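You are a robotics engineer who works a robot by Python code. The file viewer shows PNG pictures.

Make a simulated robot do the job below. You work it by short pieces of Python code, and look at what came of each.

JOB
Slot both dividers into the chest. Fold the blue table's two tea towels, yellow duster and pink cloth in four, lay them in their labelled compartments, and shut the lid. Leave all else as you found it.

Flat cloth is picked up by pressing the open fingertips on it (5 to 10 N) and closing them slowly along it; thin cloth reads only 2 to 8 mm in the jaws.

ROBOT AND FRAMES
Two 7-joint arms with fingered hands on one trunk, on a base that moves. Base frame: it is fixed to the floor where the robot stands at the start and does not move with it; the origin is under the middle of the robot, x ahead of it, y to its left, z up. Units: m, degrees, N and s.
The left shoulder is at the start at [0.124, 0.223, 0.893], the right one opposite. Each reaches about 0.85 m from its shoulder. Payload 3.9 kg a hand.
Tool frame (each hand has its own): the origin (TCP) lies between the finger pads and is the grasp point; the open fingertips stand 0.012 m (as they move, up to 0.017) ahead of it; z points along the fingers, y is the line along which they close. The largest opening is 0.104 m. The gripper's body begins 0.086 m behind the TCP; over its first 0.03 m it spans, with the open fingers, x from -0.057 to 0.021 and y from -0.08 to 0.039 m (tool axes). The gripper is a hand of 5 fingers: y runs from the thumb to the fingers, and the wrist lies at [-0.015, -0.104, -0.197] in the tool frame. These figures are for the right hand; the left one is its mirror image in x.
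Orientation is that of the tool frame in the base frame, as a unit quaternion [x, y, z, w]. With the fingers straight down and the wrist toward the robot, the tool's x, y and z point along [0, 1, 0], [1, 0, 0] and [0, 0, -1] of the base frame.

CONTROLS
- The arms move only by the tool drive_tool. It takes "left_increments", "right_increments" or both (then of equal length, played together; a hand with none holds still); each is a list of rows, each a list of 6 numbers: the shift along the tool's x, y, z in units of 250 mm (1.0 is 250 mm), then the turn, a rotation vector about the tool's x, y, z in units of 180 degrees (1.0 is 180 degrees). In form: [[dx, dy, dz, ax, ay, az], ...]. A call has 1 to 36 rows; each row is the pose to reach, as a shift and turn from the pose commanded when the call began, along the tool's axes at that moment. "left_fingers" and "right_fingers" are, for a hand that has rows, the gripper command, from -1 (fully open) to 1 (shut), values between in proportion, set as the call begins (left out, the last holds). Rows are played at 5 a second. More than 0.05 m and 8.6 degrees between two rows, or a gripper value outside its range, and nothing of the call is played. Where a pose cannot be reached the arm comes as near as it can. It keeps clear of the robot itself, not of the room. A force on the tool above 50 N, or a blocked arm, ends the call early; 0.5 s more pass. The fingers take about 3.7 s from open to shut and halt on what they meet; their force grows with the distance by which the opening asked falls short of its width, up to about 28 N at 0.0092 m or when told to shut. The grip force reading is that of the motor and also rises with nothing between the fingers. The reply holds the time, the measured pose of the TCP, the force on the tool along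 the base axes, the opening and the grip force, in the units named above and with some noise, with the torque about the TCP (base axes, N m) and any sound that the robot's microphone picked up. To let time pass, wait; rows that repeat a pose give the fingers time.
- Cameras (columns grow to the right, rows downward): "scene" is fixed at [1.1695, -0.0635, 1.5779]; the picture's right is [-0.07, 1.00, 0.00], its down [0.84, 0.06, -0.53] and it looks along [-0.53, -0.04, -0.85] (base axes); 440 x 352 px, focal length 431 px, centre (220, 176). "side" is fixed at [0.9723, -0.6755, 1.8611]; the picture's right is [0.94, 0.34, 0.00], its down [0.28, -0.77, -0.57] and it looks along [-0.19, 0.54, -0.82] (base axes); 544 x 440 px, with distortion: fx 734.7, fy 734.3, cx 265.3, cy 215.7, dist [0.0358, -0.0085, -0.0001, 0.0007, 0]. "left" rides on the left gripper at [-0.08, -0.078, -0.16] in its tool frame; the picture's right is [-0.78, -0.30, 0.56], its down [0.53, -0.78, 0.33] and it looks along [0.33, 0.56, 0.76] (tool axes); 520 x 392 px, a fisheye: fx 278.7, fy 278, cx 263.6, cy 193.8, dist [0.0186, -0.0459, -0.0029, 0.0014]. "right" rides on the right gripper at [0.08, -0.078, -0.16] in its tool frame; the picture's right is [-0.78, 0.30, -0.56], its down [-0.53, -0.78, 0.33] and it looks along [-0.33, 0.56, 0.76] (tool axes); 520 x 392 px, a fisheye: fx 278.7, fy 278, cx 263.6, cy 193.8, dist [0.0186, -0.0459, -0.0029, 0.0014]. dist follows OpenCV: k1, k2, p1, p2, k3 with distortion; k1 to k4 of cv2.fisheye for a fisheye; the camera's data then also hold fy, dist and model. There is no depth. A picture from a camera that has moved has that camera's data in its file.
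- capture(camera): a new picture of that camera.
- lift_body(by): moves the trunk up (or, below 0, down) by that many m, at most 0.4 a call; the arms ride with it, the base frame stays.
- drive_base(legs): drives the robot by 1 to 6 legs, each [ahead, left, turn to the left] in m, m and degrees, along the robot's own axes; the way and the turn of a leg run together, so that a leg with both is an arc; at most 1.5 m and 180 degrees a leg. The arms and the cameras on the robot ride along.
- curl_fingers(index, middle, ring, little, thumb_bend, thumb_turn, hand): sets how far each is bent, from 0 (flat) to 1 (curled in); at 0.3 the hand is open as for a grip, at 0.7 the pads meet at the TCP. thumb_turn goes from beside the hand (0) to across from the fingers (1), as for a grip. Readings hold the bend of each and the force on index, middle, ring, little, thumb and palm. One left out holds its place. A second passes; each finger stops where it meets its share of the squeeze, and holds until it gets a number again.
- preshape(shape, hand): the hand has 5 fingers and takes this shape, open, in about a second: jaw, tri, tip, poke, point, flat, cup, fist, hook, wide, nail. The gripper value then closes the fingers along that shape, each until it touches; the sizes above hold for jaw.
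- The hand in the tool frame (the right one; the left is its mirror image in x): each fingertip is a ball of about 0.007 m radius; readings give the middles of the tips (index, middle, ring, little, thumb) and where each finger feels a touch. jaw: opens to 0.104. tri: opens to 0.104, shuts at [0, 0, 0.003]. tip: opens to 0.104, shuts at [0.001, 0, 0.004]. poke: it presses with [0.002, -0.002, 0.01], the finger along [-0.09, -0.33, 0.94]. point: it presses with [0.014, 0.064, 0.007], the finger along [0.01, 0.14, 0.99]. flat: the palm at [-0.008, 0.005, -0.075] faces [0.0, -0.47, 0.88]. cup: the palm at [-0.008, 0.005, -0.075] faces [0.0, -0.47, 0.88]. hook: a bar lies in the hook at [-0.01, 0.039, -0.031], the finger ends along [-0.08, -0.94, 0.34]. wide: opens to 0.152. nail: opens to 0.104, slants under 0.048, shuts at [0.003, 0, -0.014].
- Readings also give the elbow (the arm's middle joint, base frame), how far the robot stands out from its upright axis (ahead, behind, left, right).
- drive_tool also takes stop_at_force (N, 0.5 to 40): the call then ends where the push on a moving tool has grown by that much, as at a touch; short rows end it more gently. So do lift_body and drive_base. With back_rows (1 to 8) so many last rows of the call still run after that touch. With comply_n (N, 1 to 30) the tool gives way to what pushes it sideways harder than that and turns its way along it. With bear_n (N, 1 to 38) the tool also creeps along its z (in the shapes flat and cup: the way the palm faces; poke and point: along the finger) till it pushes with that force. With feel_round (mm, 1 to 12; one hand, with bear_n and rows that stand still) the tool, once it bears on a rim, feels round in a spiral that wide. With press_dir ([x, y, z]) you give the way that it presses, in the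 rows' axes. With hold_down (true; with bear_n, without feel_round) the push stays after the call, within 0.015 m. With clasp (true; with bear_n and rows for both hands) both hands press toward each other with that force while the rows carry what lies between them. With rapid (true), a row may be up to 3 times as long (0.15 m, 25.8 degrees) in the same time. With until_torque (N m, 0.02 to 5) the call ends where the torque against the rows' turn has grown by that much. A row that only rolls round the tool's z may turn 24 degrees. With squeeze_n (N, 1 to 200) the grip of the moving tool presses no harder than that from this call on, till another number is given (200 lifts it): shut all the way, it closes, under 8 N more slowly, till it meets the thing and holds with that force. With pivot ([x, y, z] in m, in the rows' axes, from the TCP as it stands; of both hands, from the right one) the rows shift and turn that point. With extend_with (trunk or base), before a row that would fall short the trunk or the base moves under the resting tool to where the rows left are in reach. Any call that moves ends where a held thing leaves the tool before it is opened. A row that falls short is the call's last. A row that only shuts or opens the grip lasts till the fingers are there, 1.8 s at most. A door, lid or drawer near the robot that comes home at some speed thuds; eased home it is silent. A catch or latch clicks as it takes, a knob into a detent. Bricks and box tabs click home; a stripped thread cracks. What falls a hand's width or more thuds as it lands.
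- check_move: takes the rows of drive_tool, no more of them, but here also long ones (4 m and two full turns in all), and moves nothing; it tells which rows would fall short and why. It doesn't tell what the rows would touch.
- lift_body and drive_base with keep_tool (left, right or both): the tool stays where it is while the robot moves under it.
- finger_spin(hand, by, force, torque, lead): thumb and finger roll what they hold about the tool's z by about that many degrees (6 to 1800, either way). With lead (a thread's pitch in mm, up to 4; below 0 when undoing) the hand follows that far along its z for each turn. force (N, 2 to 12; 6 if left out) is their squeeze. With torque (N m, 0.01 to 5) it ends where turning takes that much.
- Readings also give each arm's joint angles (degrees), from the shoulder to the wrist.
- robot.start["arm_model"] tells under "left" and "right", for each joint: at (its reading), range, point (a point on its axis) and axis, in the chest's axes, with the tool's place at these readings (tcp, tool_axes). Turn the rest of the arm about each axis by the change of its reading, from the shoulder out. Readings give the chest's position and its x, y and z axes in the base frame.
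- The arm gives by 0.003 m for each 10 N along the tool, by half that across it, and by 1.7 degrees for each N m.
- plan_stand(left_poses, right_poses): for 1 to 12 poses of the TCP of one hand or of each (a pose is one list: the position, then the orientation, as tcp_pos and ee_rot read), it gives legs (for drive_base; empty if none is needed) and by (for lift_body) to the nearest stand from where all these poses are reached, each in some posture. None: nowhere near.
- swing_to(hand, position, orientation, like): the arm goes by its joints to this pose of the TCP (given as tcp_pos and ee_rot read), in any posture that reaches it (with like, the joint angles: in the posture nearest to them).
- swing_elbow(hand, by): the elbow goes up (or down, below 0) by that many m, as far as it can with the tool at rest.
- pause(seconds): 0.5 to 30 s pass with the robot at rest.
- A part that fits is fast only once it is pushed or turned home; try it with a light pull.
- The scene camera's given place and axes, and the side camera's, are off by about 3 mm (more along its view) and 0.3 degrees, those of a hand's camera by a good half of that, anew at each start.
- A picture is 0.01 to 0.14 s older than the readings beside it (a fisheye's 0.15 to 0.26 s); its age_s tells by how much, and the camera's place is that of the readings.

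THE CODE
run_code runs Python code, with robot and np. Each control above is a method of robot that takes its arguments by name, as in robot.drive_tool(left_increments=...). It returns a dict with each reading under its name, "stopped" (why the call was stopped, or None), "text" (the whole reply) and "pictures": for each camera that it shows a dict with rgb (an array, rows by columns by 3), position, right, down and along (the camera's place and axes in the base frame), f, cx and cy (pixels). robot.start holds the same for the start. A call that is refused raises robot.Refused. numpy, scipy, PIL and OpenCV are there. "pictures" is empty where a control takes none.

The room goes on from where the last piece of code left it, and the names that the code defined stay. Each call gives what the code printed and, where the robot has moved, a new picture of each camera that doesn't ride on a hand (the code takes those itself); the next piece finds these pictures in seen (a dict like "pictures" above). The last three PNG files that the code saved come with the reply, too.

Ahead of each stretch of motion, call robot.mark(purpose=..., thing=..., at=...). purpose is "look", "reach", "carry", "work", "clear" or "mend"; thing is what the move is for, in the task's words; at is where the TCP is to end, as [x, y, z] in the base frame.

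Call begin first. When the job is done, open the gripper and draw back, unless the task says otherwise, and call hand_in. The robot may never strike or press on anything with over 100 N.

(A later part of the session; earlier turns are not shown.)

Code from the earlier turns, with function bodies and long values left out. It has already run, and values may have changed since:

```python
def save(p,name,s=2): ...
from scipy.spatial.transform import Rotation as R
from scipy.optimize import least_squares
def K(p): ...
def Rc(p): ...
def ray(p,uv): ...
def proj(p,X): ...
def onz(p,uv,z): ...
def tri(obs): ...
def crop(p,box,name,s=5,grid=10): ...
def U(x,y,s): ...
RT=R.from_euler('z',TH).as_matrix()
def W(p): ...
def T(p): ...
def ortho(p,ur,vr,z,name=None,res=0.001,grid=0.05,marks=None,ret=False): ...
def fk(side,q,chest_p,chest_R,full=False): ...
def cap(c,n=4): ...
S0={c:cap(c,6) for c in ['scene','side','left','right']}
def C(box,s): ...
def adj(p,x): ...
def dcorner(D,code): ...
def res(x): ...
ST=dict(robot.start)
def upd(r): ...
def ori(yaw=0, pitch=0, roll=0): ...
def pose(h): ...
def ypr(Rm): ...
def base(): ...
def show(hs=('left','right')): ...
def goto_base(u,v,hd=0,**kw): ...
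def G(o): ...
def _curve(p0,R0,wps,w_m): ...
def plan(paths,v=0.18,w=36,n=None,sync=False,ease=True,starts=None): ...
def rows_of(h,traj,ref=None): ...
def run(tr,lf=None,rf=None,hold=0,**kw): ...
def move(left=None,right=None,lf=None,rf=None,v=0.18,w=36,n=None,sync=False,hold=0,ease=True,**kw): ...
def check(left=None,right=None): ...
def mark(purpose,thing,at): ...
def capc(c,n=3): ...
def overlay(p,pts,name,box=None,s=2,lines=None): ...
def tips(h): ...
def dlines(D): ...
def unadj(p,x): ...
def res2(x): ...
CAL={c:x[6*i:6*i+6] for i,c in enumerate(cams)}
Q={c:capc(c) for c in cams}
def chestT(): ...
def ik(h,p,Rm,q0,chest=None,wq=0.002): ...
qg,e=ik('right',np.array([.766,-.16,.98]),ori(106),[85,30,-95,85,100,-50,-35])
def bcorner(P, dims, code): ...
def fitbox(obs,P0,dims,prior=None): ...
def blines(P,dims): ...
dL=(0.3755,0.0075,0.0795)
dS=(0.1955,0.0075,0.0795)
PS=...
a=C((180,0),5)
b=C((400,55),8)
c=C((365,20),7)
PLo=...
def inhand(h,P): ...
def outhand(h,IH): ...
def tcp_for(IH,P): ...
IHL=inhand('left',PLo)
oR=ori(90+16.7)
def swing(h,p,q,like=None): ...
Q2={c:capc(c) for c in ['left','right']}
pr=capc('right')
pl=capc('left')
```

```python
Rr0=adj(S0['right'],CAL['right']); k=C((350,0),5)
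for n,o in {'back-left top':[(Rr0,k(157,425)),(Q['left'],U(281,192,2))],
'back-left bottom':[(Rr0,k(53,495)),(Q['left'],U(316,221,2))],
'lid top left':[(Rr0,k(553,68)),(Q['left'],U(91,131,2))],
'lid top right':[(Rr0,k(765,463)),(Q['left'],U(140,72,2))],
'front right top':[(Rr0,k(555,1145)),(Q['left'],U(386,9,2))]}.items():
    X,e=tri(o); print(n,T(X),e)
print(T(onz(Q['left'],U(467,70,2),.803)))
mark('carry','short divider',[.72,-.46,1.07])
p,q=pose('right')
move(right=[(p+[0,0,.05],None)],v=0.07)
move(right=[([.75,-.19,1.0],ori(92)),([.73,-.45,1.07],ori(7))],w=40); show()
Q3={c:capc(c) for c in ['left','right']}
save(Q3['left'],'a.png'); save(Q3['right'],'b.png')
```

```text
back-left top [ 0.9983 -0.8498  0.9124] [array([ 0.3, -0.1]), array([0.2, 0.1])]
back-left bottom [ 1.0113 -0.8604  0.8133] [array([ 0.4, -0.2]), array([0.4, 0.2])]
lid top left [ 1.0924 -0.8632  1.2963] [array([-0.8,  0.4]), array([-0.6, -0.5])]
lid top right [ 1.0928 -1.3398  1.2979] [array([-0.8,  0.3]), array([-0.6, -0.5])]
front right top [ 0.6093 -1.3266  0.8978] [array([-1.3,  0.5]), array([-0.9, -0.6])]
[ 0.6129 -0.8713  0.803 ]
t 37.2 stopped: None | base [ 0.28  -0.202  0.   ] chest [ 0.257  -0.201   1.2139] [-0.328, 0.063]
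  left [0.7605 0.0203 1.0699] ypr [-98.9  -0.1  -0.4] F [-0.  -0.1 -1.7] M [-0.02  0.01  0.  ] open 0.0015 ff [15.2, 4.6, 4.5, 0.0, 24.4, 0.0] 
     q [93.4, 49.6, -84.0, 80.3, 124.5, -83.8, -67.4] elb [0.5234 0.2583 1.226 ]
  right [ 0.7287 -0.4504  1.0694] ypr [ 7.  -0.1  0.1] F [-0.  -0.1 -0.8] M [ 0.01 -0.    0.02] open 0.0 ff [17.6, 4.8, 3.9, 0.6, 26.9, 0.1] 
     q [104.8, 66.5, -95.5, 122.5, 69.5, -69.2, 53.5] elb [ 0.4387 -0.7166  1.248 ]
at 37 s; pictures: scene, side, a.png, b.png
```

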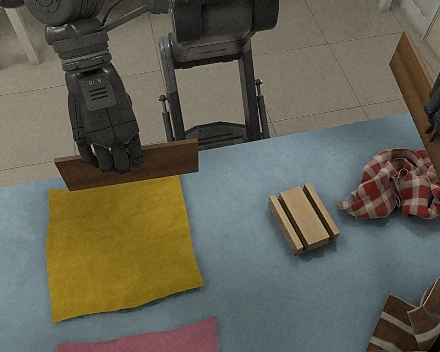

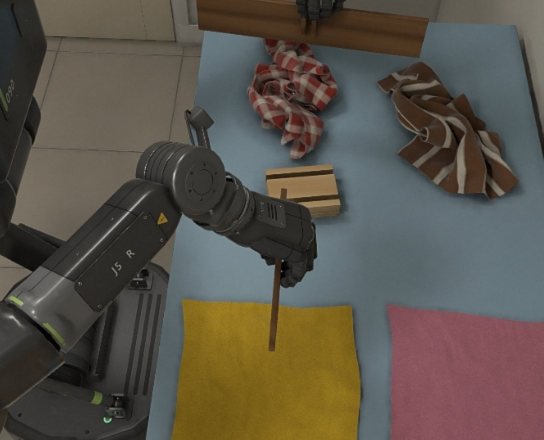

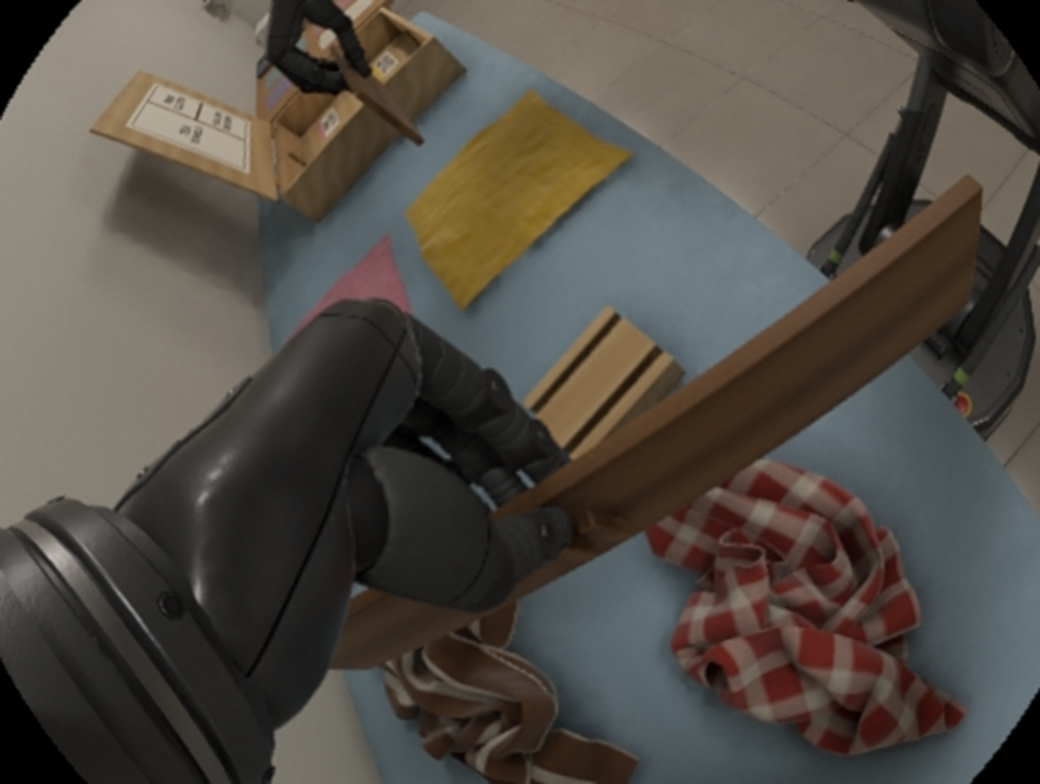

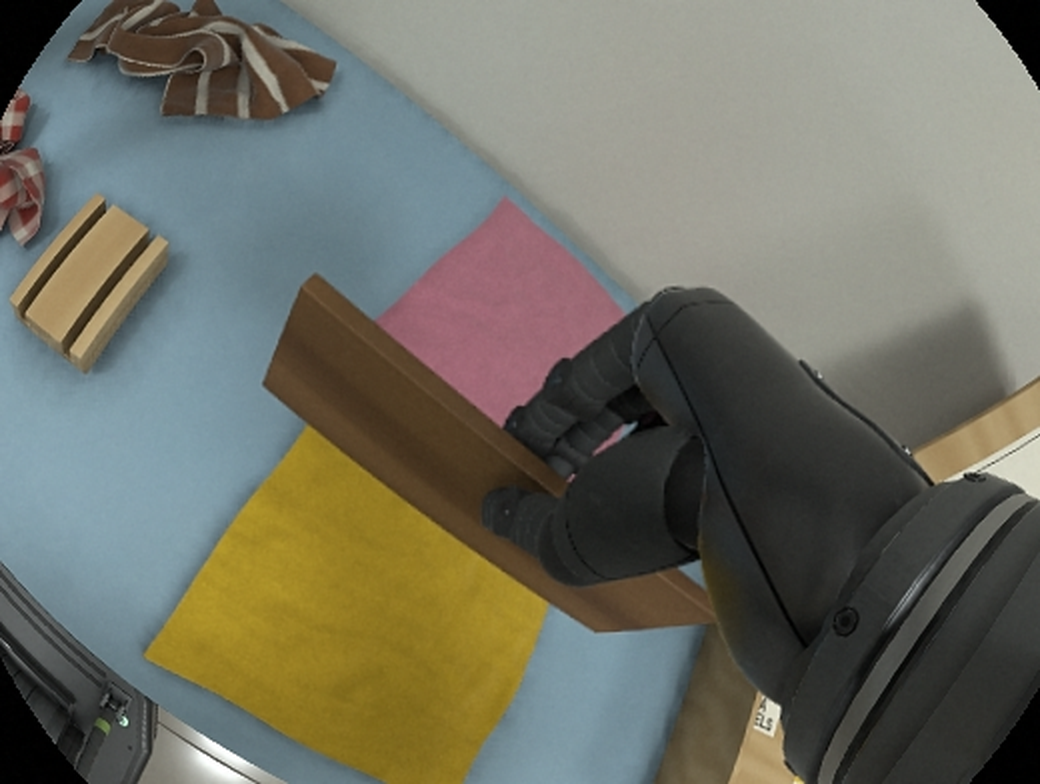

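```python
print(ST['left_fingertips'],ST['left_touch'],ST['left_finger forces'],ST['left_bend'])
print(ST['right_fingertips'],ST['right_touch'],ST['right_finger forces'],ST['right_bend'])
Q3['side']=capc('side'); Q3['scene']=capc('scene')
overlay(Q3['left'],tips('left'),'a.png',box=(200,180,340,300),s=8)
overlay(Q3['side'],[],'b.png',box=(180,0,440,70),s=5)
from scipy.ndimage import map_coordinates, gaussian_filter
def edge_pts(p,a,b,n=20,search=4,t0=0.03,t1=0.97,minG=2.0):
    # image edge points near the projected segment a-b (table frame)
    ts=np.linspace(t0,t1,n); X=np.outer(1-ts,a)+np.outer(ts,b)
    uv=proj(p,W(X)); uv2=proj(p,W(X+(np.array(b)-a)*1e-3)); tg=uv2-uv; tg/=np.linalg.norm(tg,axis=1)[:,None]; nn=np.c_[-tg[:,1],tg[:,0]]
    im=np.asarray(p['rgb'],float); out=[]; ss=np.arange(-search,search+.01,.1)
    for i in range(n):
        if not(3<uv[i,0]<im.shape[1]-4 and 3<uv[i,1]<im.shape[0]-4): continue
        prof=0
        for o in (-1.5,-.5,.5,1.5):
            q=uv[i]+np.outer(ss,nn[i])+o*tg[i]
            prof=prof+np.stack([map_coordinates(im[...,c],[q[:,1],q[:,0]],order=1) for c in range(3)],1)/4
        g=np.linalg.norm(gaussian_filter(prof,(7,0),order=(1,0),mode='nearest'),axis=1)*10
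        j=g.argmax()
        if g[j]>minG and 2<j<len(ss)-3: out.append(uv[i]+ss[j]*nn[i])
    return np.array(out).reshape(-1,2)
def line_res(p,uv,a,b):
    d=np.atleast_2d(ray(p,uv)); o=np.array(p['position']); n=np.cross(W(a)-o,W(b)-o); n/=np.linalg.norm(n)
    return d@n*p['f']
def fitedges(spec,P0,dims,searches=(5,3,2),prior=None,pts=()):
    P=np.array(P0,float)
    for sr in searches:
        E=[(p,k1,k2,edge_pts(p,bcorner(P,dims,k1),bcorner(P,dims,k2),n,sr,t0,t1)) for p,k1,k2,t0,t1,n in spec]
        def f(P):
            r=[line_res(p,uv,bcorner(P,dims,k1),bcorner(P,dims,k2)) for p,k1,k2,uv in E if len(uv)]
            r+=[proj(p,W(bcorner(P,dims,k)))-uv for p,k,uv in pts]
            if prior: r.append(np.array(prior(P)))
            return np.concatenate(r)
        s=least_squares(f,P,x_scale=.01,loss='soft_l1',f_scale=.4); P=s.x
    print('efit',P[:3],np.degrees(P[3:]),'rms',np.sqrt(np.mean(s.fun**2)).round(2),[len(e[3]) for e in E]); return P
p=Q3['left']
P=fitbox([(p,(-1,-1,1),U(968,175,2)),(p,(-1,1,1),U(983,189,2)),(p,(-1,1,0),U(973,305,2)),(p,(1,1,0),U(380,665,2))],outhand('left',IHL),dL,lambda P:(P[:3]-outhand('left',IHL)[:3])/.004)
def specL(p): return [(p,(-1,-1,1),(1,-1,1),.02,.42,15),(p,(-1,1,0),(1,1,0),.02,.45,15),(p,(-1,1,0),(1,1,0),.65,.95,10),(p,(-1,1,1),(-1,1,0),.1,.9,8),(p,(1,1,1),(1,1,0),.6,.9,4),(p,(-1,-1,1),(1,-1,1),.72,.8,3)]
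P=fitedges(specL(p),P,dL)
IHL=inhand('left',P); print(IHL)
overlay(p,[],'c.png',lines=blines(P,dL))
```

```text
[[-0.0063, 0.0063, 0.0042], [0.0111, 0.0067, 0.0034], [0.0277, 0.0058, -0.0002], [0.0433, 0.0038, -0.0121], [0.0015, -0.0108, 0.0022]] [[-0.0072, 0.0016, 0.0039], [0.0109, 0.0027, 0.003], [0.0274, 0.0015, -0.0009], None, [0.0009, -0.006, 0.0011]] [15.2, 4.6, 4.5, 0.0, 24.4, 0.0] [0.7, 0.7, 0.7, 0.71, 0.67, 1.0]
[[0.0071, 0.0091, 0.0051], [-0.0108, 0.0069, 0.0032], [-0.0274, 0.0046, 0.0002], [-0.043, 0.0029, -0.0132], [0.0009, -0.0087, 0.003]] [[0.0062, 0.0043, 0.0053], [-0.0095, 0.0027, 0.0035], [-0.0262, 0.0002, -0.0001], [-0.0417, -0.0024, -0.0128], [0.0, -0.0044, 0.0027]] [17.6, 4.8, 3.9, 0.6, 26.9, 0.1] [0.67, 0.7, 0.71, 0.72, 0.69, 1.0]
fit [0.7647 0.021  1.0724] [-8.0513  2.4812  1.667 ] rms 0.29 [-0.   0.   0.1  0.1  0.1 -0.2 -0.1  0.1  0.3 -0.7 -0.4]
efit [0.7616 0.022  1.076 ] [-7.1277  0.3886  1.0893] rms 0.42 [15, 15, 10, 8, 4, 2]
(array([ 0.0008, -0.0018, -0.0062]), array([[ 0.9995, -0.0301,  0.0012],
       [-0.0301, -0.9993,  0.0204],
       [ 0.0006, -0.0204, -0.9998]]))
at 37 s; pictures: a.png, b.png, c.png
```

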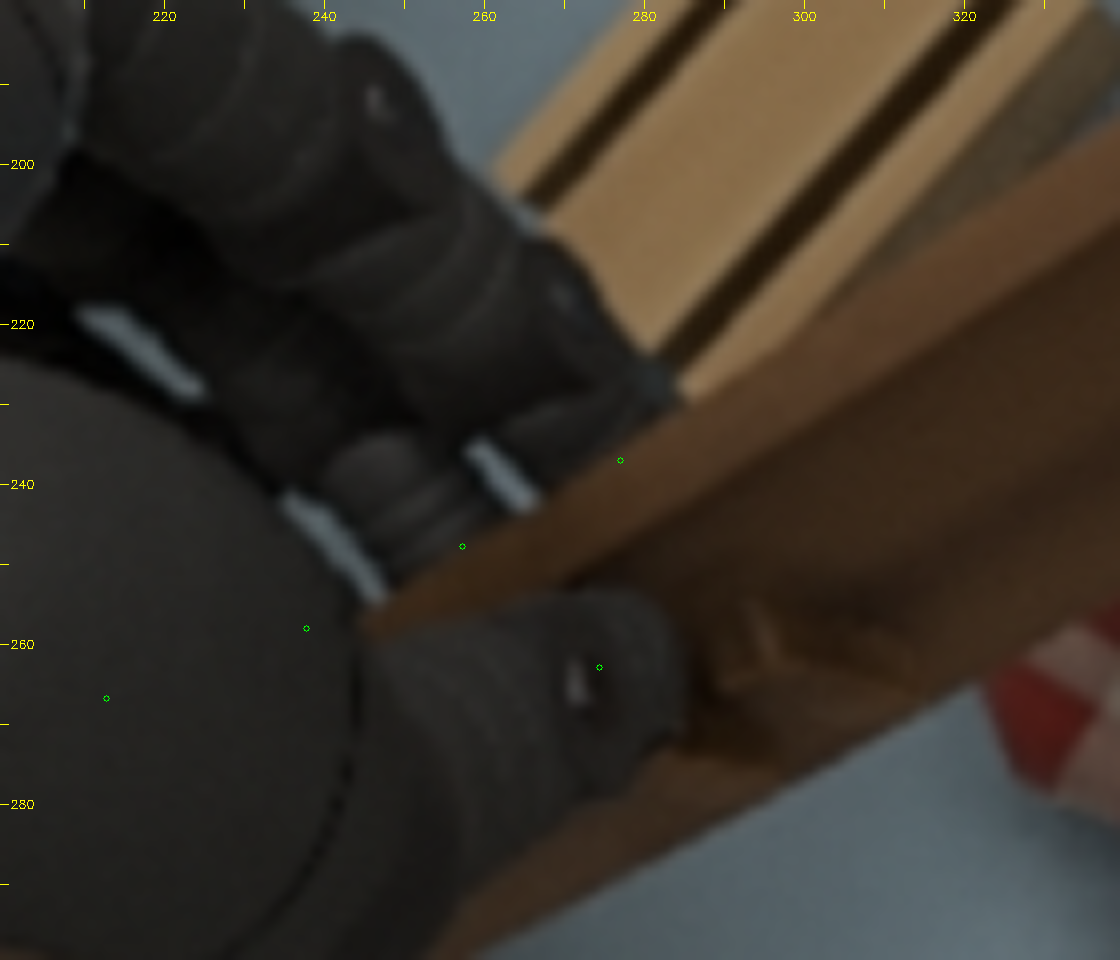

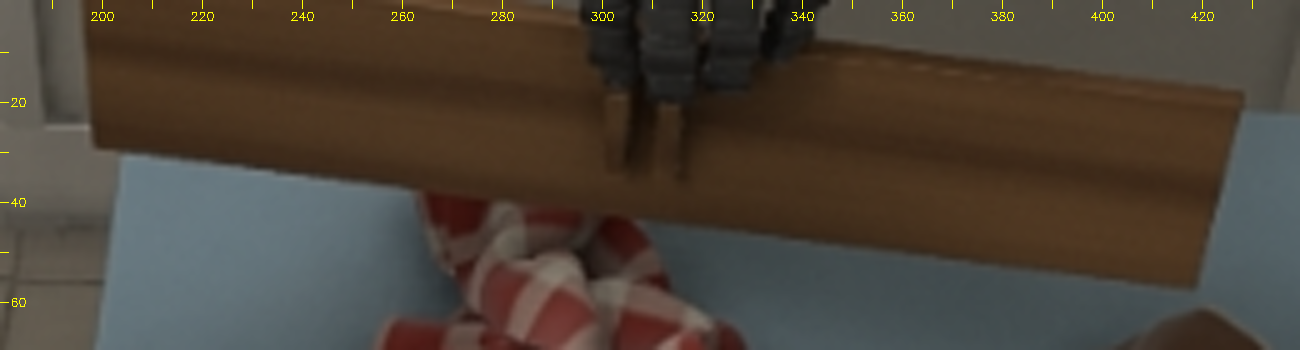

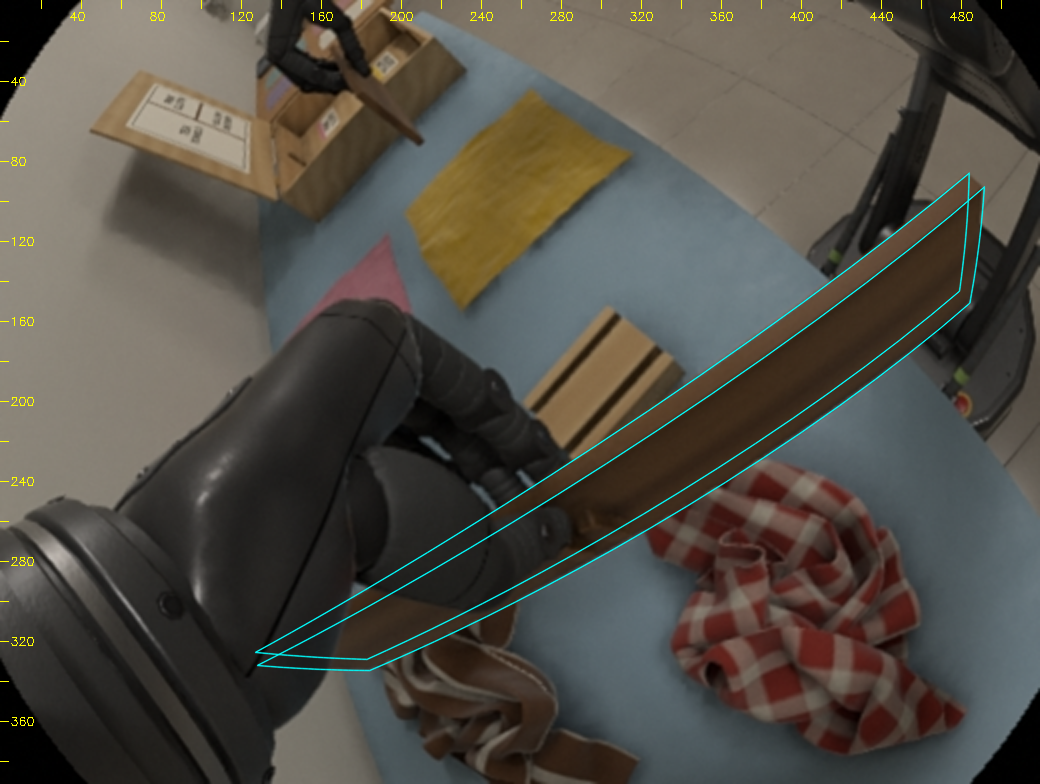

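```python
mark('carry','long divider',[.81,-1.135,.89])
goto_base(0.29,-1.18); show()
Q4={c:capc(c,4) for c in ['left','right']}
save(Q4['left'],'a.png'); save(Q4['right'],'b.png')
```

```text
t 43.1 stopped: None | base [ 0.2776 -1.186  -1.2   ] chest [ 0.2562 -1.1882  1.2139] [-0.328, 0.063]
  left [ 0.7633 -0.9751  1.0699] ypr [-99.8   0.   -0.3] F [-0.3  0.1 -1.4] M [-0.01 -0.04  0.02] open 0.0015 ff [16.2, 4.9, 2.3, 0.0, 23.1, 0.0] 
     q [93.4, 49.6, -84.0, 80.2, 124.5, -83.8, -67.4] elb [ 0.5308 -0.7332  1.226 ]
  right [ 0.7242 -1.4451  1.0694] ypr [ 6.1 -0.1  0.1] F [ 0.1 -0.2 -0.8] M [0.03 0.01 0.02] open 0.0 ff [19.3, 3.6, 3.2, 1.6, 27.6, 0.1] 
     q [104.8, 66.4, -95.5, 122.4, 69.5, -69.3, 53.5] elb [ 0.4299 -1.7063  1.248 ]
at 43 s; pictures: scene, side, a.png, b.png
```

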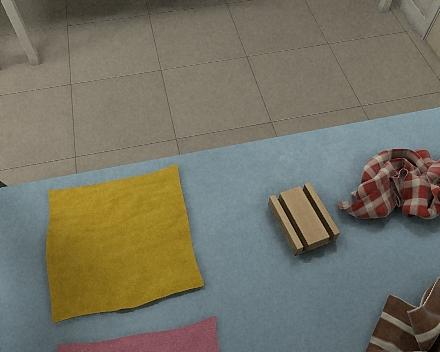

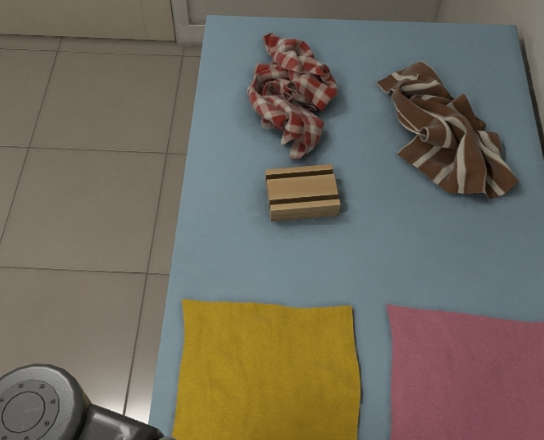

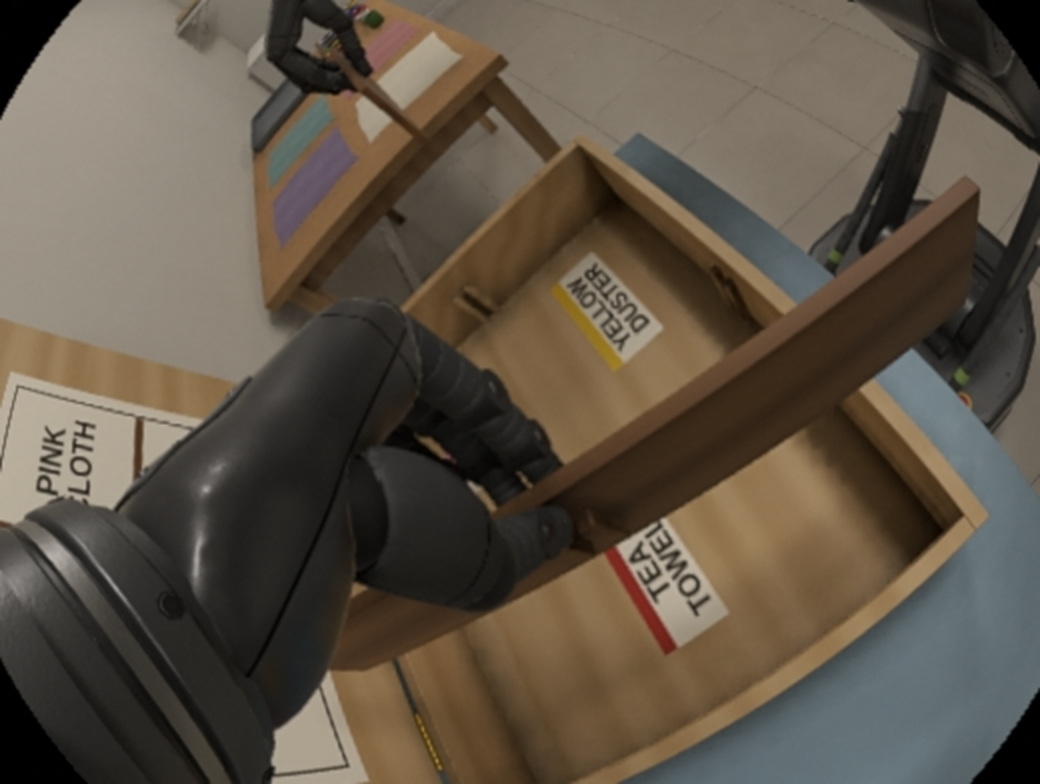

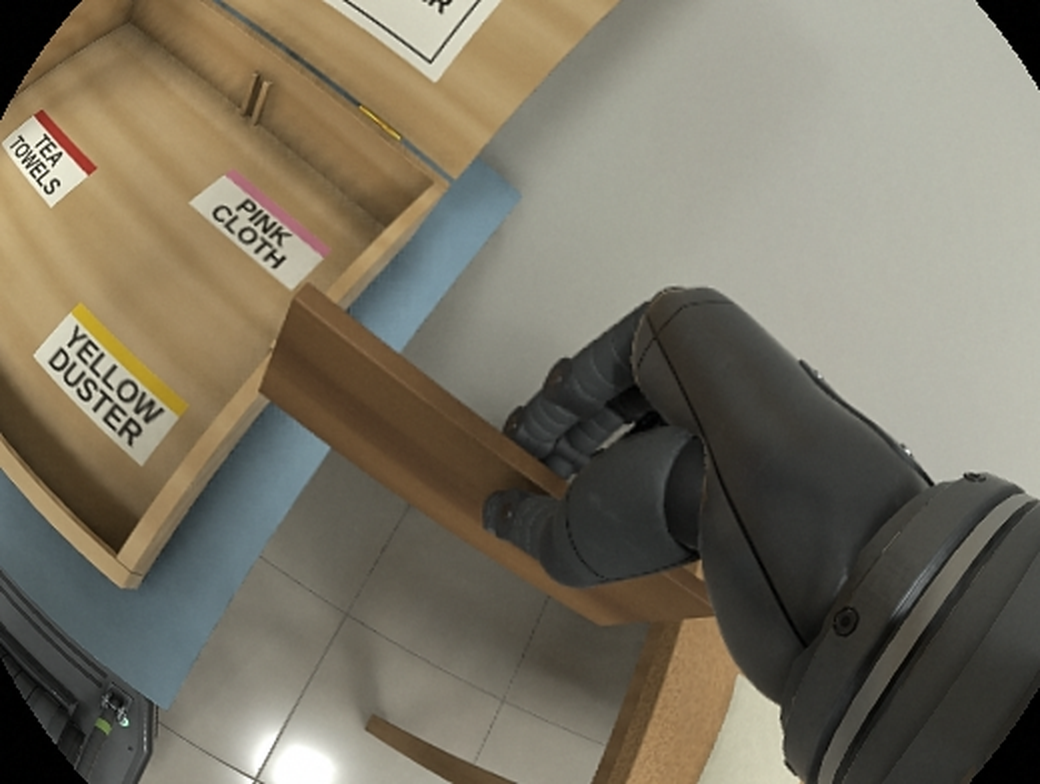

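```python
overlay(Q4['left'],[],'a.png',box=(200,55,410,200),s=6)
overlay(Q4['right'],[],'b.png',box=(40,0,250,150),s=6)
overlay(Q4['right'],[],'c.png',box=(0,140,150,310),s=6)
```

```text
at 43 s; pictures: a.png, b.png, c.png
```

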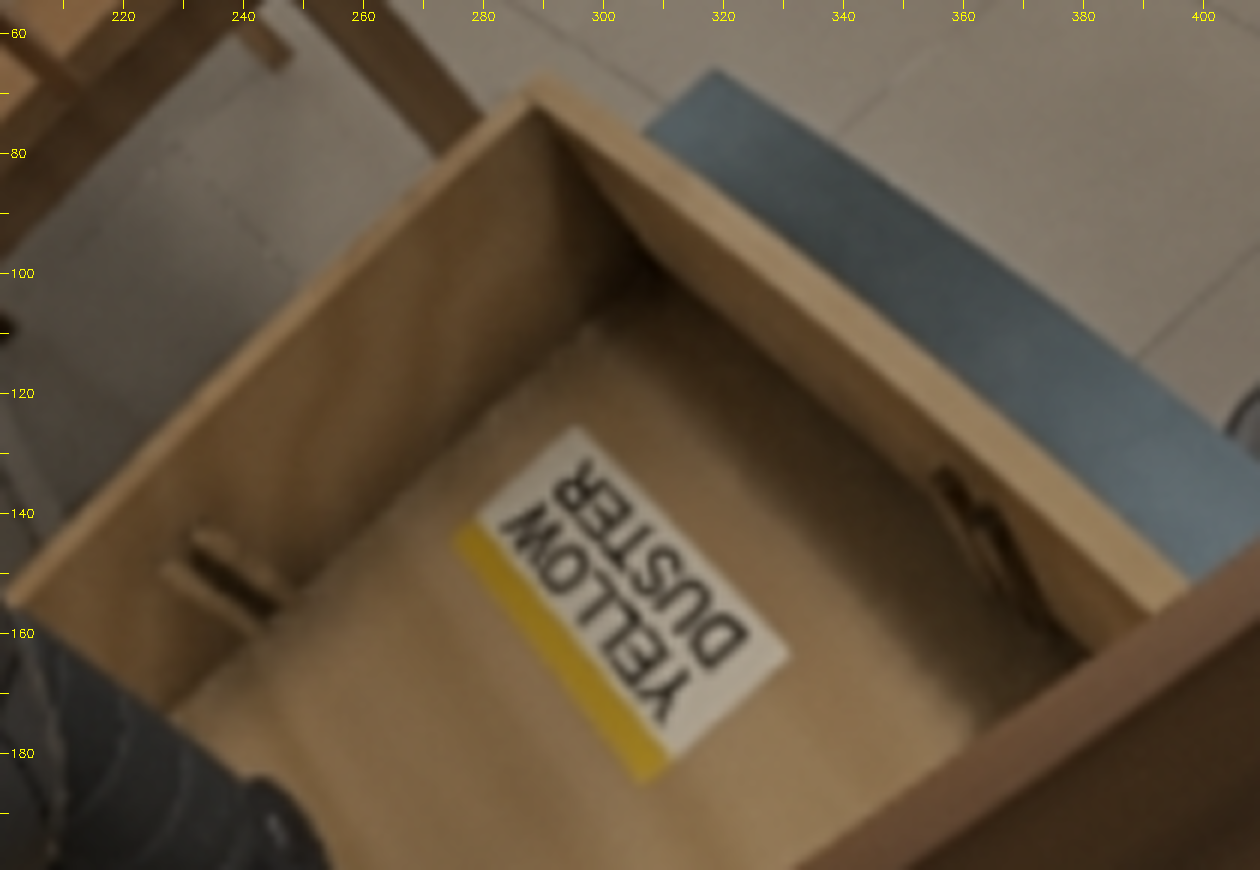

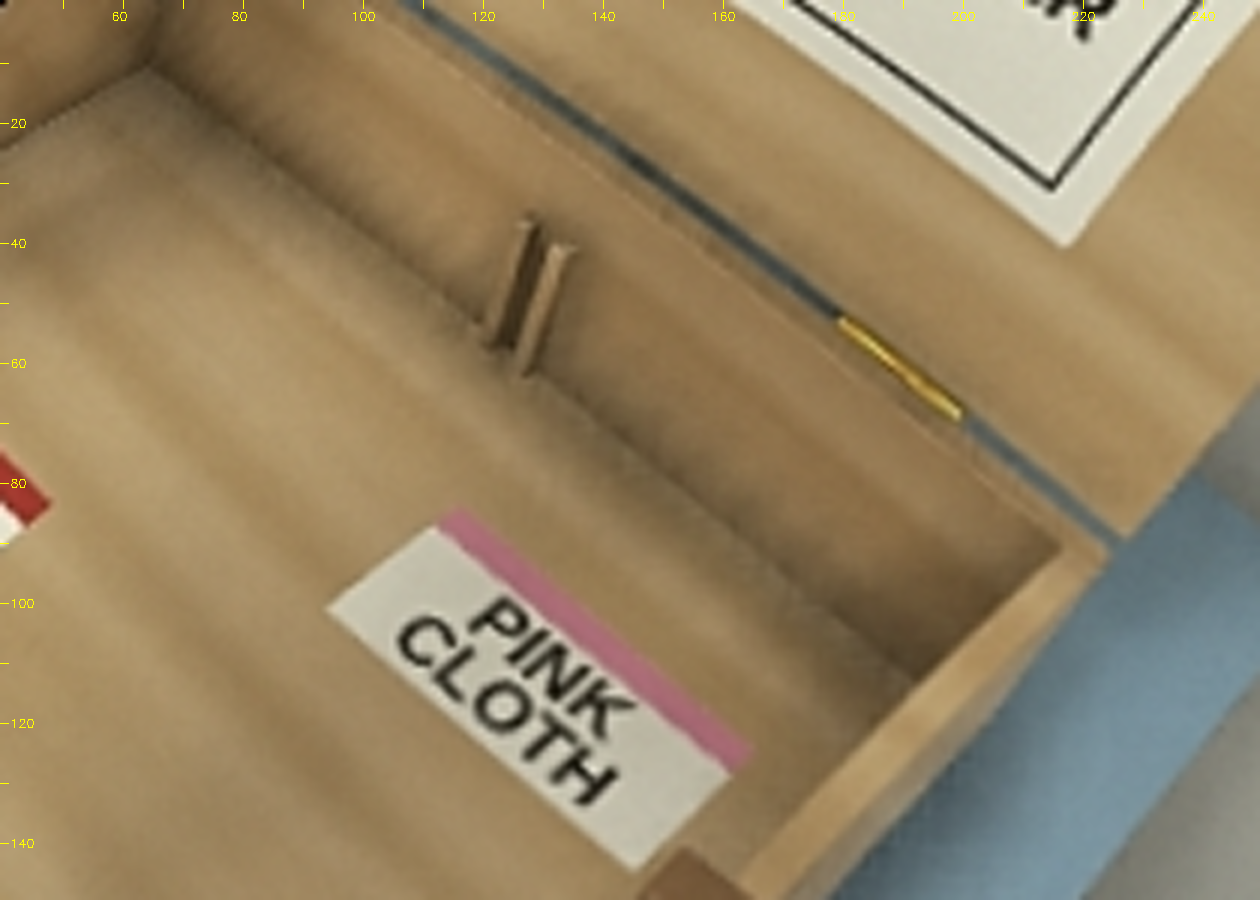

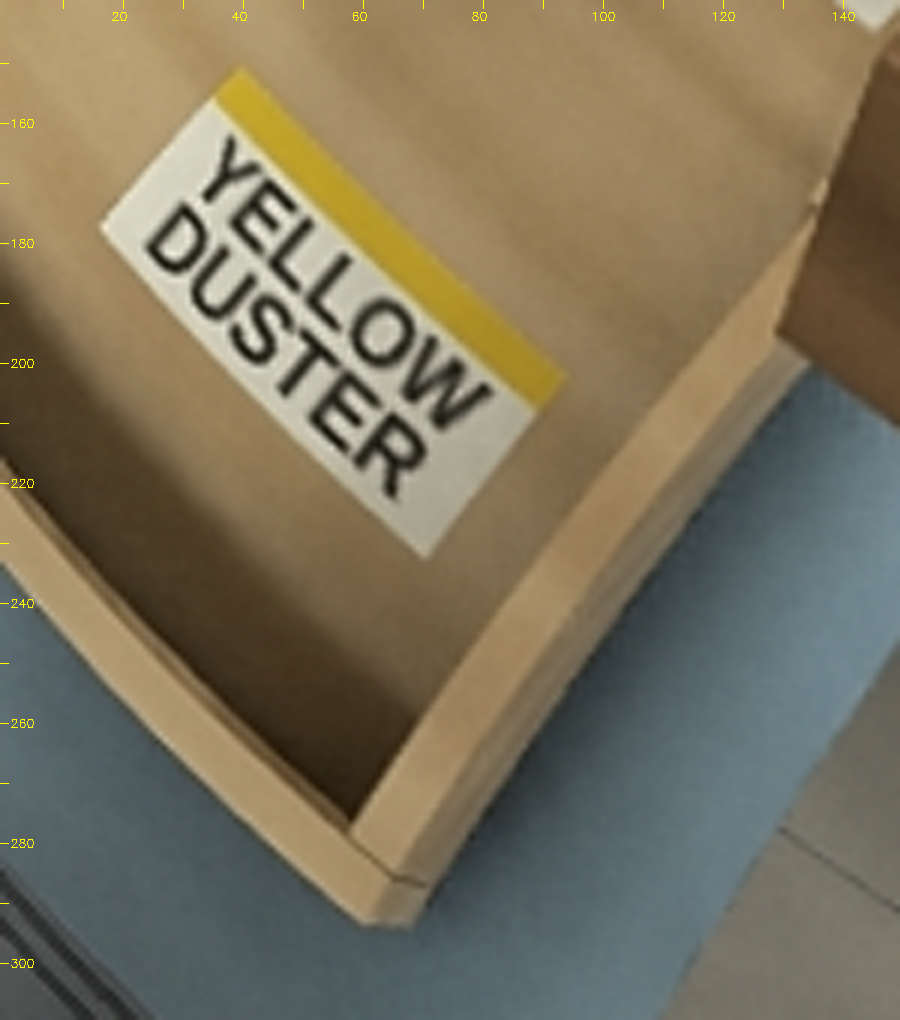

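```python
a=C((200,55),6); b=C((40,0),6); c=C((0,140),6); l4,r4=Q4['left'],Q4['right']
for n,o in {'Ylab fl':[(l4,a(793,655)),(r4,c(98,227))],'Ylab fr':[(l4,a(576,425)),(r4,c(426,560))],'Ylab bl':[(l4,a(642,788)),(r4,c(241,65))],'Ylab br':[(l4,a(449,539)),(r4,c(569,375))],
'in fr top':[(l4,a(538,106)),(r4,c(350,826))],'Tlab br':[(l4,U(607,550,2)),(r4,U(96,168,2))],'Tlab bl':[(l4,U(668,655,2)),(r4,U(41,110,2))],'Tlab fl':[(l4,U(729,613,2)),(r4,U(3,144,2))],'table corner':[(l4,a(716,66)),(r4,U(168,710,2))]}.items():
    X,e=tri(o); print(n,T(X),e)
def chp(Cp,a,b,z):
    # a: along depth from inner front; b: to the right from inner left
    u0,v0,yaw=Cp[:3]; return np.array([u0+a*np.cos(yaw)+b*np.sin(yaw),v0+a*np.sin(yaw)-b*np.cos(yaw),z])
def chc(Cp,i,j,lvl,out=0):
    Du,Dv,t,zr,zf=Cp[3:8]
    return chp(Cp,i*Du+out*t*(2*i-1),j*Dv+out*t*(2*j-1),zr if lvl else zf)
ob=[(l4,(0,1,1,0),a(538,106)),(r4,(0,1,1,0),c(350,826)),(r4,(1,1,1,0),b(1064,547)),(r4,(1,0,0,0),b(148,66)),(l4,(0,0,1,0),U(964,516,2)),(l4,(0,0,1,1),U(989,514,2)),(l4,(0,1,1,1),a(543,68)),(r4,(1,1,1,1),b(1113,548)),(r4,(0,1,1,1),c(366,922))]
def f(Cp): return np.r_[np.ravel([proj(p,W(chc(Cp,*k)))-uv for p,k,uv in ob])]
s=least_squares(f,[.62,-.87,0,.38,.47,.01,.91,.812],x_scale=.01); CH=s.x; print(CH,np.degrees(CH[2]),s.fun.round(1))
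def chlines(Cp):
    L=[]
    for k in [(1,0),(1,1),(0,0)]:
        cs=[chc(Cp,i,j,*k) for i,j in [(0,0),(0,1),(1,1),(1,0)]]; L+=[(cs[i],cs[(i+1)%4]) for i in range(4)]
    return L
overlay(l4,[],'a.png',lines=chlines(CH)); overlay(r4,[],'b.png',lines=chlines(CH))
```

```text
Ylab fl [ 0.6866 -1.1635  0.8132] [array([ 0., -0.]), array([ 0., -0.])]
Ylab fr [ 0.686  -1.2935  0.8134] [array([ 0., -0.]), array([ 0., -0.])]
Ylab bl [ 0.7467 -1.1638  0.8137] [array([ 0.1, -0.1]), array([ 0.1, -0.1])]
Ylab br [ 0.7457 -1.2937  0.8149] [array([-0.1,  0.1]), array([-0.1,  0.1])]
in fr top [ 0.6239 -1.3269  0.8999] [array([-0.3,  0.3]), array([-0.4,  0.5])]
Tlab br [ 0.8518 -1.0461  0.7874] [array([-1.6,  0.7]), array([-1.1,  1.1])]
Tlab bl [ 0.8434 -0.9353  0.8104] [array([-0.2,  0.1]), array([-0.1,  0.1])]
Tlab fl [ 0.787  -0.9359  0.8078] [array([-0.6,  0.3]), array([-0.3,  0.3])]
table corner [ 0.5434 -1.4017  0.7994] [array([-0.3,  0.3]), array([-0.4,  0.6])]
[ 0.6253 -0.878  -0.0027  0.3789  0.4489  0.0121  0.9002  0.8122] -0.15323856358360424 [-0.5  0.3 -0.4  0.4 -0.  -0.4 -0.2 -0.  -0.1 -0.7  0.2  0.6  0.1  0.4  0.4  0.6 -0.  -0.3]
at 43 s; pictures: a.png, b.png
```

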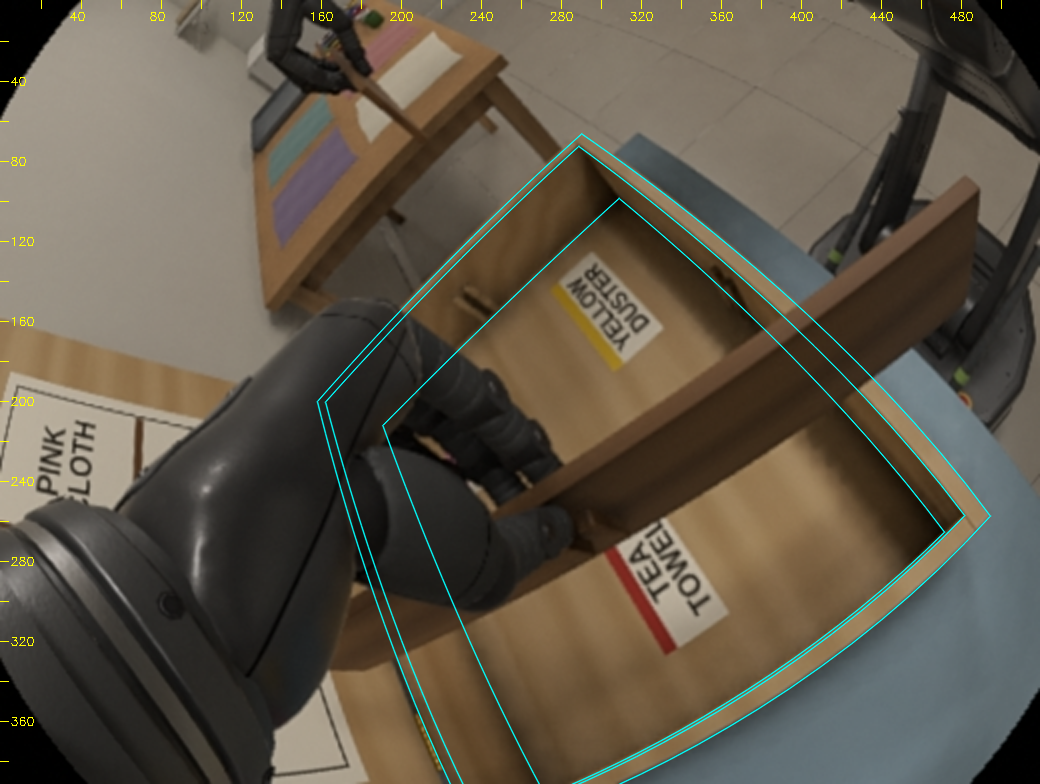

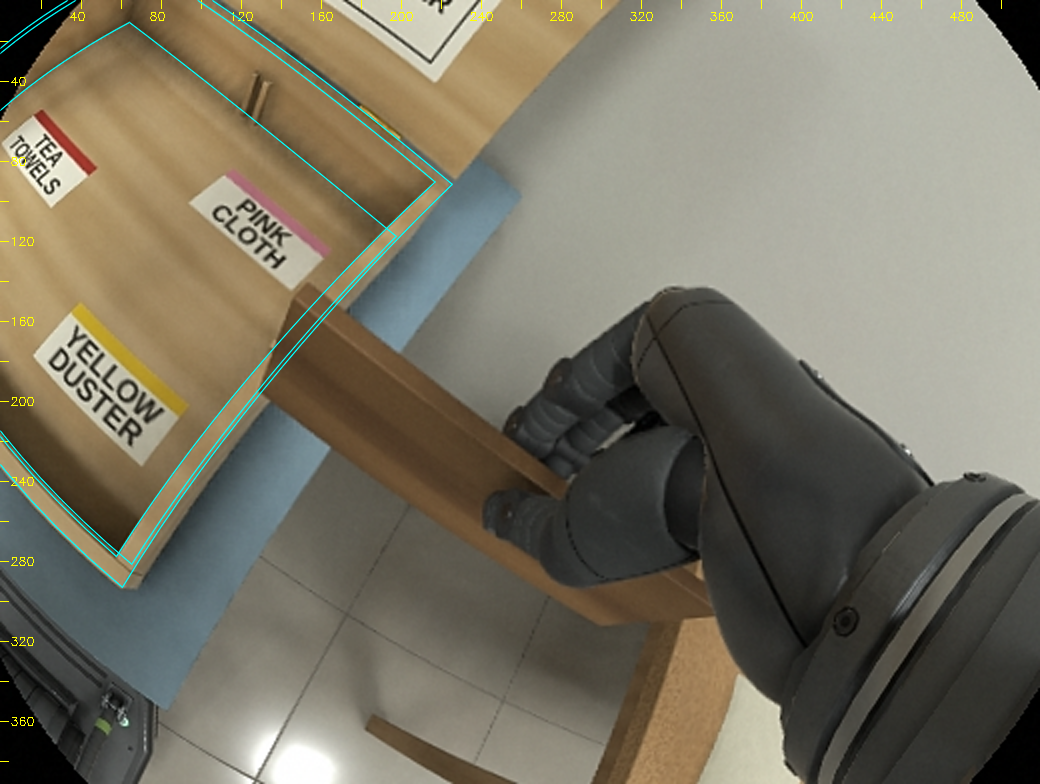

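```python
def onplane(p,uv,p0,n):
    d=T(ray(p,uv)); o=T(p['position']); return o+d*((np.array(p0)-o)@n)/(d@n)
print('back rail front faces (plane u=0.997):')
for q in [(523,226),(489,343),(559,252),(520,374)]: print(onplane(r4,b(*q),[.9965,0,0],np.array([1,0,0])))
print('front rail tops (plane u=0.629)')
for q in [(940,475),(980,508)]: print(onplane(l4,a(*q),[.6285,0,0],np.array([1,0,0])), T(onz(l4,a(*q),.87)))
print('side rail (plane v=-1.32)')
for q in [(197,536),(170,570),(284,598),(258,628)]: print(onplane(l4,a(*q),[0,-1.320,0],np.array([0,1,0])))
P=fitedges(specL(l4),outhand('left',IHL),dL); IHL=inhand('left',P); print(IHL)
overlay(l4,[],'a.png',lines=blines(P,dL))
```

```text
back rail front faces (plane u=0.997):
[ 0.9965 -1.1176  0.8702]
[ 0.9965 -1.1186  0.8164]
[ 0.9965 -1.1352  0.8707]
[ 0.9965 -1.1356  0.814 ]
front rail tops (plane u=0.629)
[ 0.6285 -1.1324  0.8759] [ 0.6273 -1.1365  0.87  ]
[ 0.6285 -1.115   0.8787] [ 0.6268 -1.1206  0.87  ]
side rail (plane v=-1.32)
[ 0.8045 -1.32    0.8735]
[ 0.8198 -1.32    0.8713]
[ 0.804  -1.32    0.8243]
[ 0.8188 -1.32    0.8226]
efit [ 0.7704 -0.9724  1.0789] [-8.2754  1.3944 -0.105 ] rms 0.34 [15, 15, 10, 8, 4, 2]
(array([ 0.0066, -0.0039, -0.009 ]), array([[ 0.9995, -0.0262,  0.0183],
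       [-0.0262, -0.9997, -0.0028],
       [ 0.0184,  0.0024, -0.9998]]))
at 43 s; pictures: a.png
```

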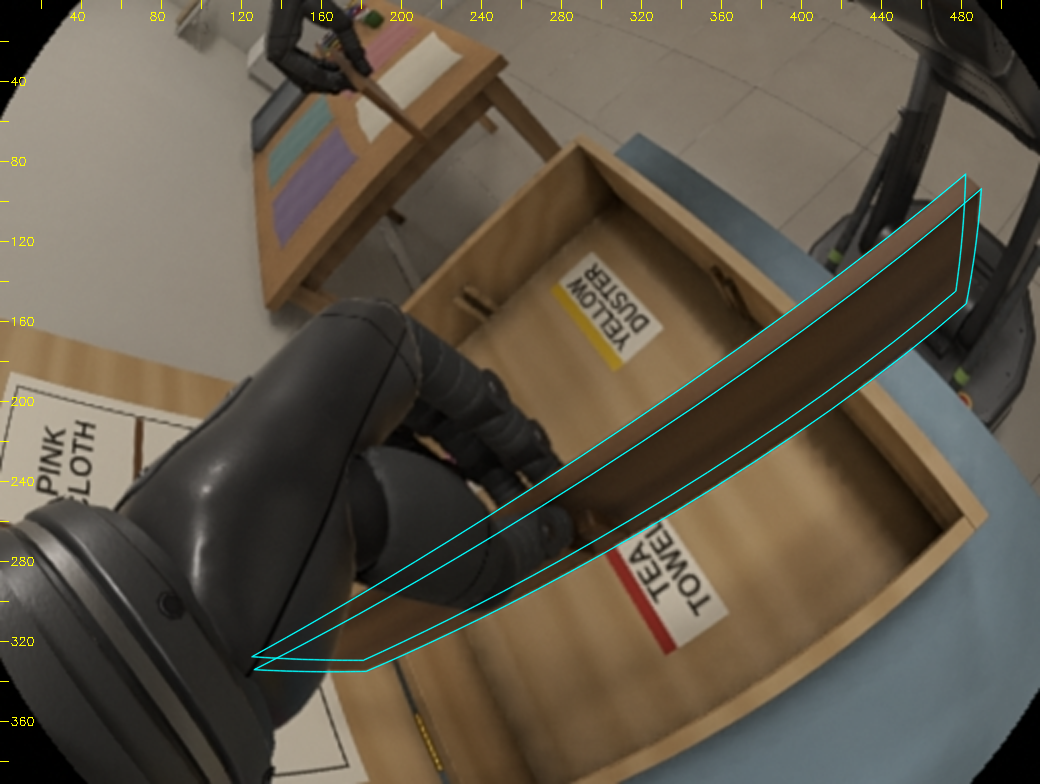

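```python
CAMT={}
for h,pp in (('left',l4),('right',r4)):
    p,q=pose(h); CAMT[h]=(q.T@(T(pp['position'])-p), (Rc(pp)@RT)@q, {k:pp[k] for k in ['f','fy','cx','cy','dist','model']})
def simcam(h,p,q):
    o,M,k=CAMT[h]; d=dict(k); d['position']=W(np.array(p)+q@o); d['right'],d['down'],d['along']=(M@q.T)@RT.T; return d
pts=np.array([[1.004,-1.1265,.87],[1.004,-1.1265,.99],[.625,-1.1265,.9],[.625,-1.1265,.99],[.815,-1.1265,.99]])
for yaw in (6,25,45):
    for pos in ([.80,-1.38,1.03],[.80,-1.36,1.0]):
        print(yaw,pos,proj(simcam('right',pos,ori(yaw)),W(pts)).round().tolist())
```

```text
6 [0.8, -1.38, 1.03] [[133.0, 58.0], [157.0, -2.0], [-47.0, 240.0], [-70.0, 216.0], [34.0, 65.0]]
6 [0.8, -1.36, 1.0] [[146.0, 52.0], [176.0, -12.0], [-49.0, 247.0], [-72.0, 222.0], [44.0, 51.0]]
25 [0.8, -1.38, 1.03] [[194.0, 67.0], [227.0, 16.0], [-28.0, 155.0], [-44.0, 112.0], [104.0, 34.0]]
25 [0.8, -1.36, 1.0] [[207.0, 64.0], [246.0, 10.0], [-32.0, 157.0], [-50.0, 109.0], [116.0, 23.0]]
45 [0.8, -1.38, 1.03] [[250.0, 94.0], [290.0, 51.0], [22.0, 91.0], [20.0, 39.0], [176.0, 31.0]]
45 [0.8, -1.36, 1.0] [[263.0, 93.0], [308.0, 49.0], [19.0, 88.0], [17.0, 30.0], [190.0, 23.0]]
at 43 s; pictures: none, as the robot has not moved
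```

```python
IHL=(np.array([0.001,-0.002,-0.0062]),IHL[1])
def Pt(u,v,z,yaw=-0.15,pitch=0,roll=0): return np.r_[u,v,z,np.radians([yaw,pitch,roll])]
tl=tcp_for(IHL,Pt(.8135,-1.1265,.997))
move(left=[(tl[0]+[-.004,.02,.03],tl[1]),tl],right=[([.79,-1.39,1.03],ori(33))],v=0.12); show()
Q5={c:capc(c,4) for c in ['left','right']}
P=outhand('left',IHL)
overlay(Q5['left'],[],'a.png',lines=blines(P,dL)+chlines(CH)); overlay(Q5['right'],[],'b.png',lines=blines(P,dL)+chlines(CH))
```

```text
t 46.2 stopped: None | base [ 0.2777 -1.186  -1.2   ] chest [ 0.2572 -1.1886  1.2134] [-0.328, 0.063]
  left [ 0.8127 -1.1286  0.9914] ypr [-91.6  -0.1   1.3] F [-0.3 -0.1 -1.1] M [ 0.04 -0.04  0.03] open 0.0015 ff [16.1, 4.7, 2.3, 0.0, 23.3, 0.1] 
     q [87.6, 29.9, -88.6, 73.6, 115.7, -63.8, -54.3] elb [ 0.5948 -0.8249  1.197 ]
  right [ 0.7903 -1.3901  1.0298] ypr [32.8 -0.1  0.1] F [-0.1 -0.2 -0.8] M [ 0.03 -0.01  0.01] open 0.0 ff [19.3, 3.4, 3.1, 1.5, 27.2, 0.1] 
     q [96.7, 54.5, -94.9, 103.8, 81.9, -53.4, 19.1] elb [ 0.491  -1.6706  1.233 ]
at 46 s; pictures: scene, side, a.png, b.png
```

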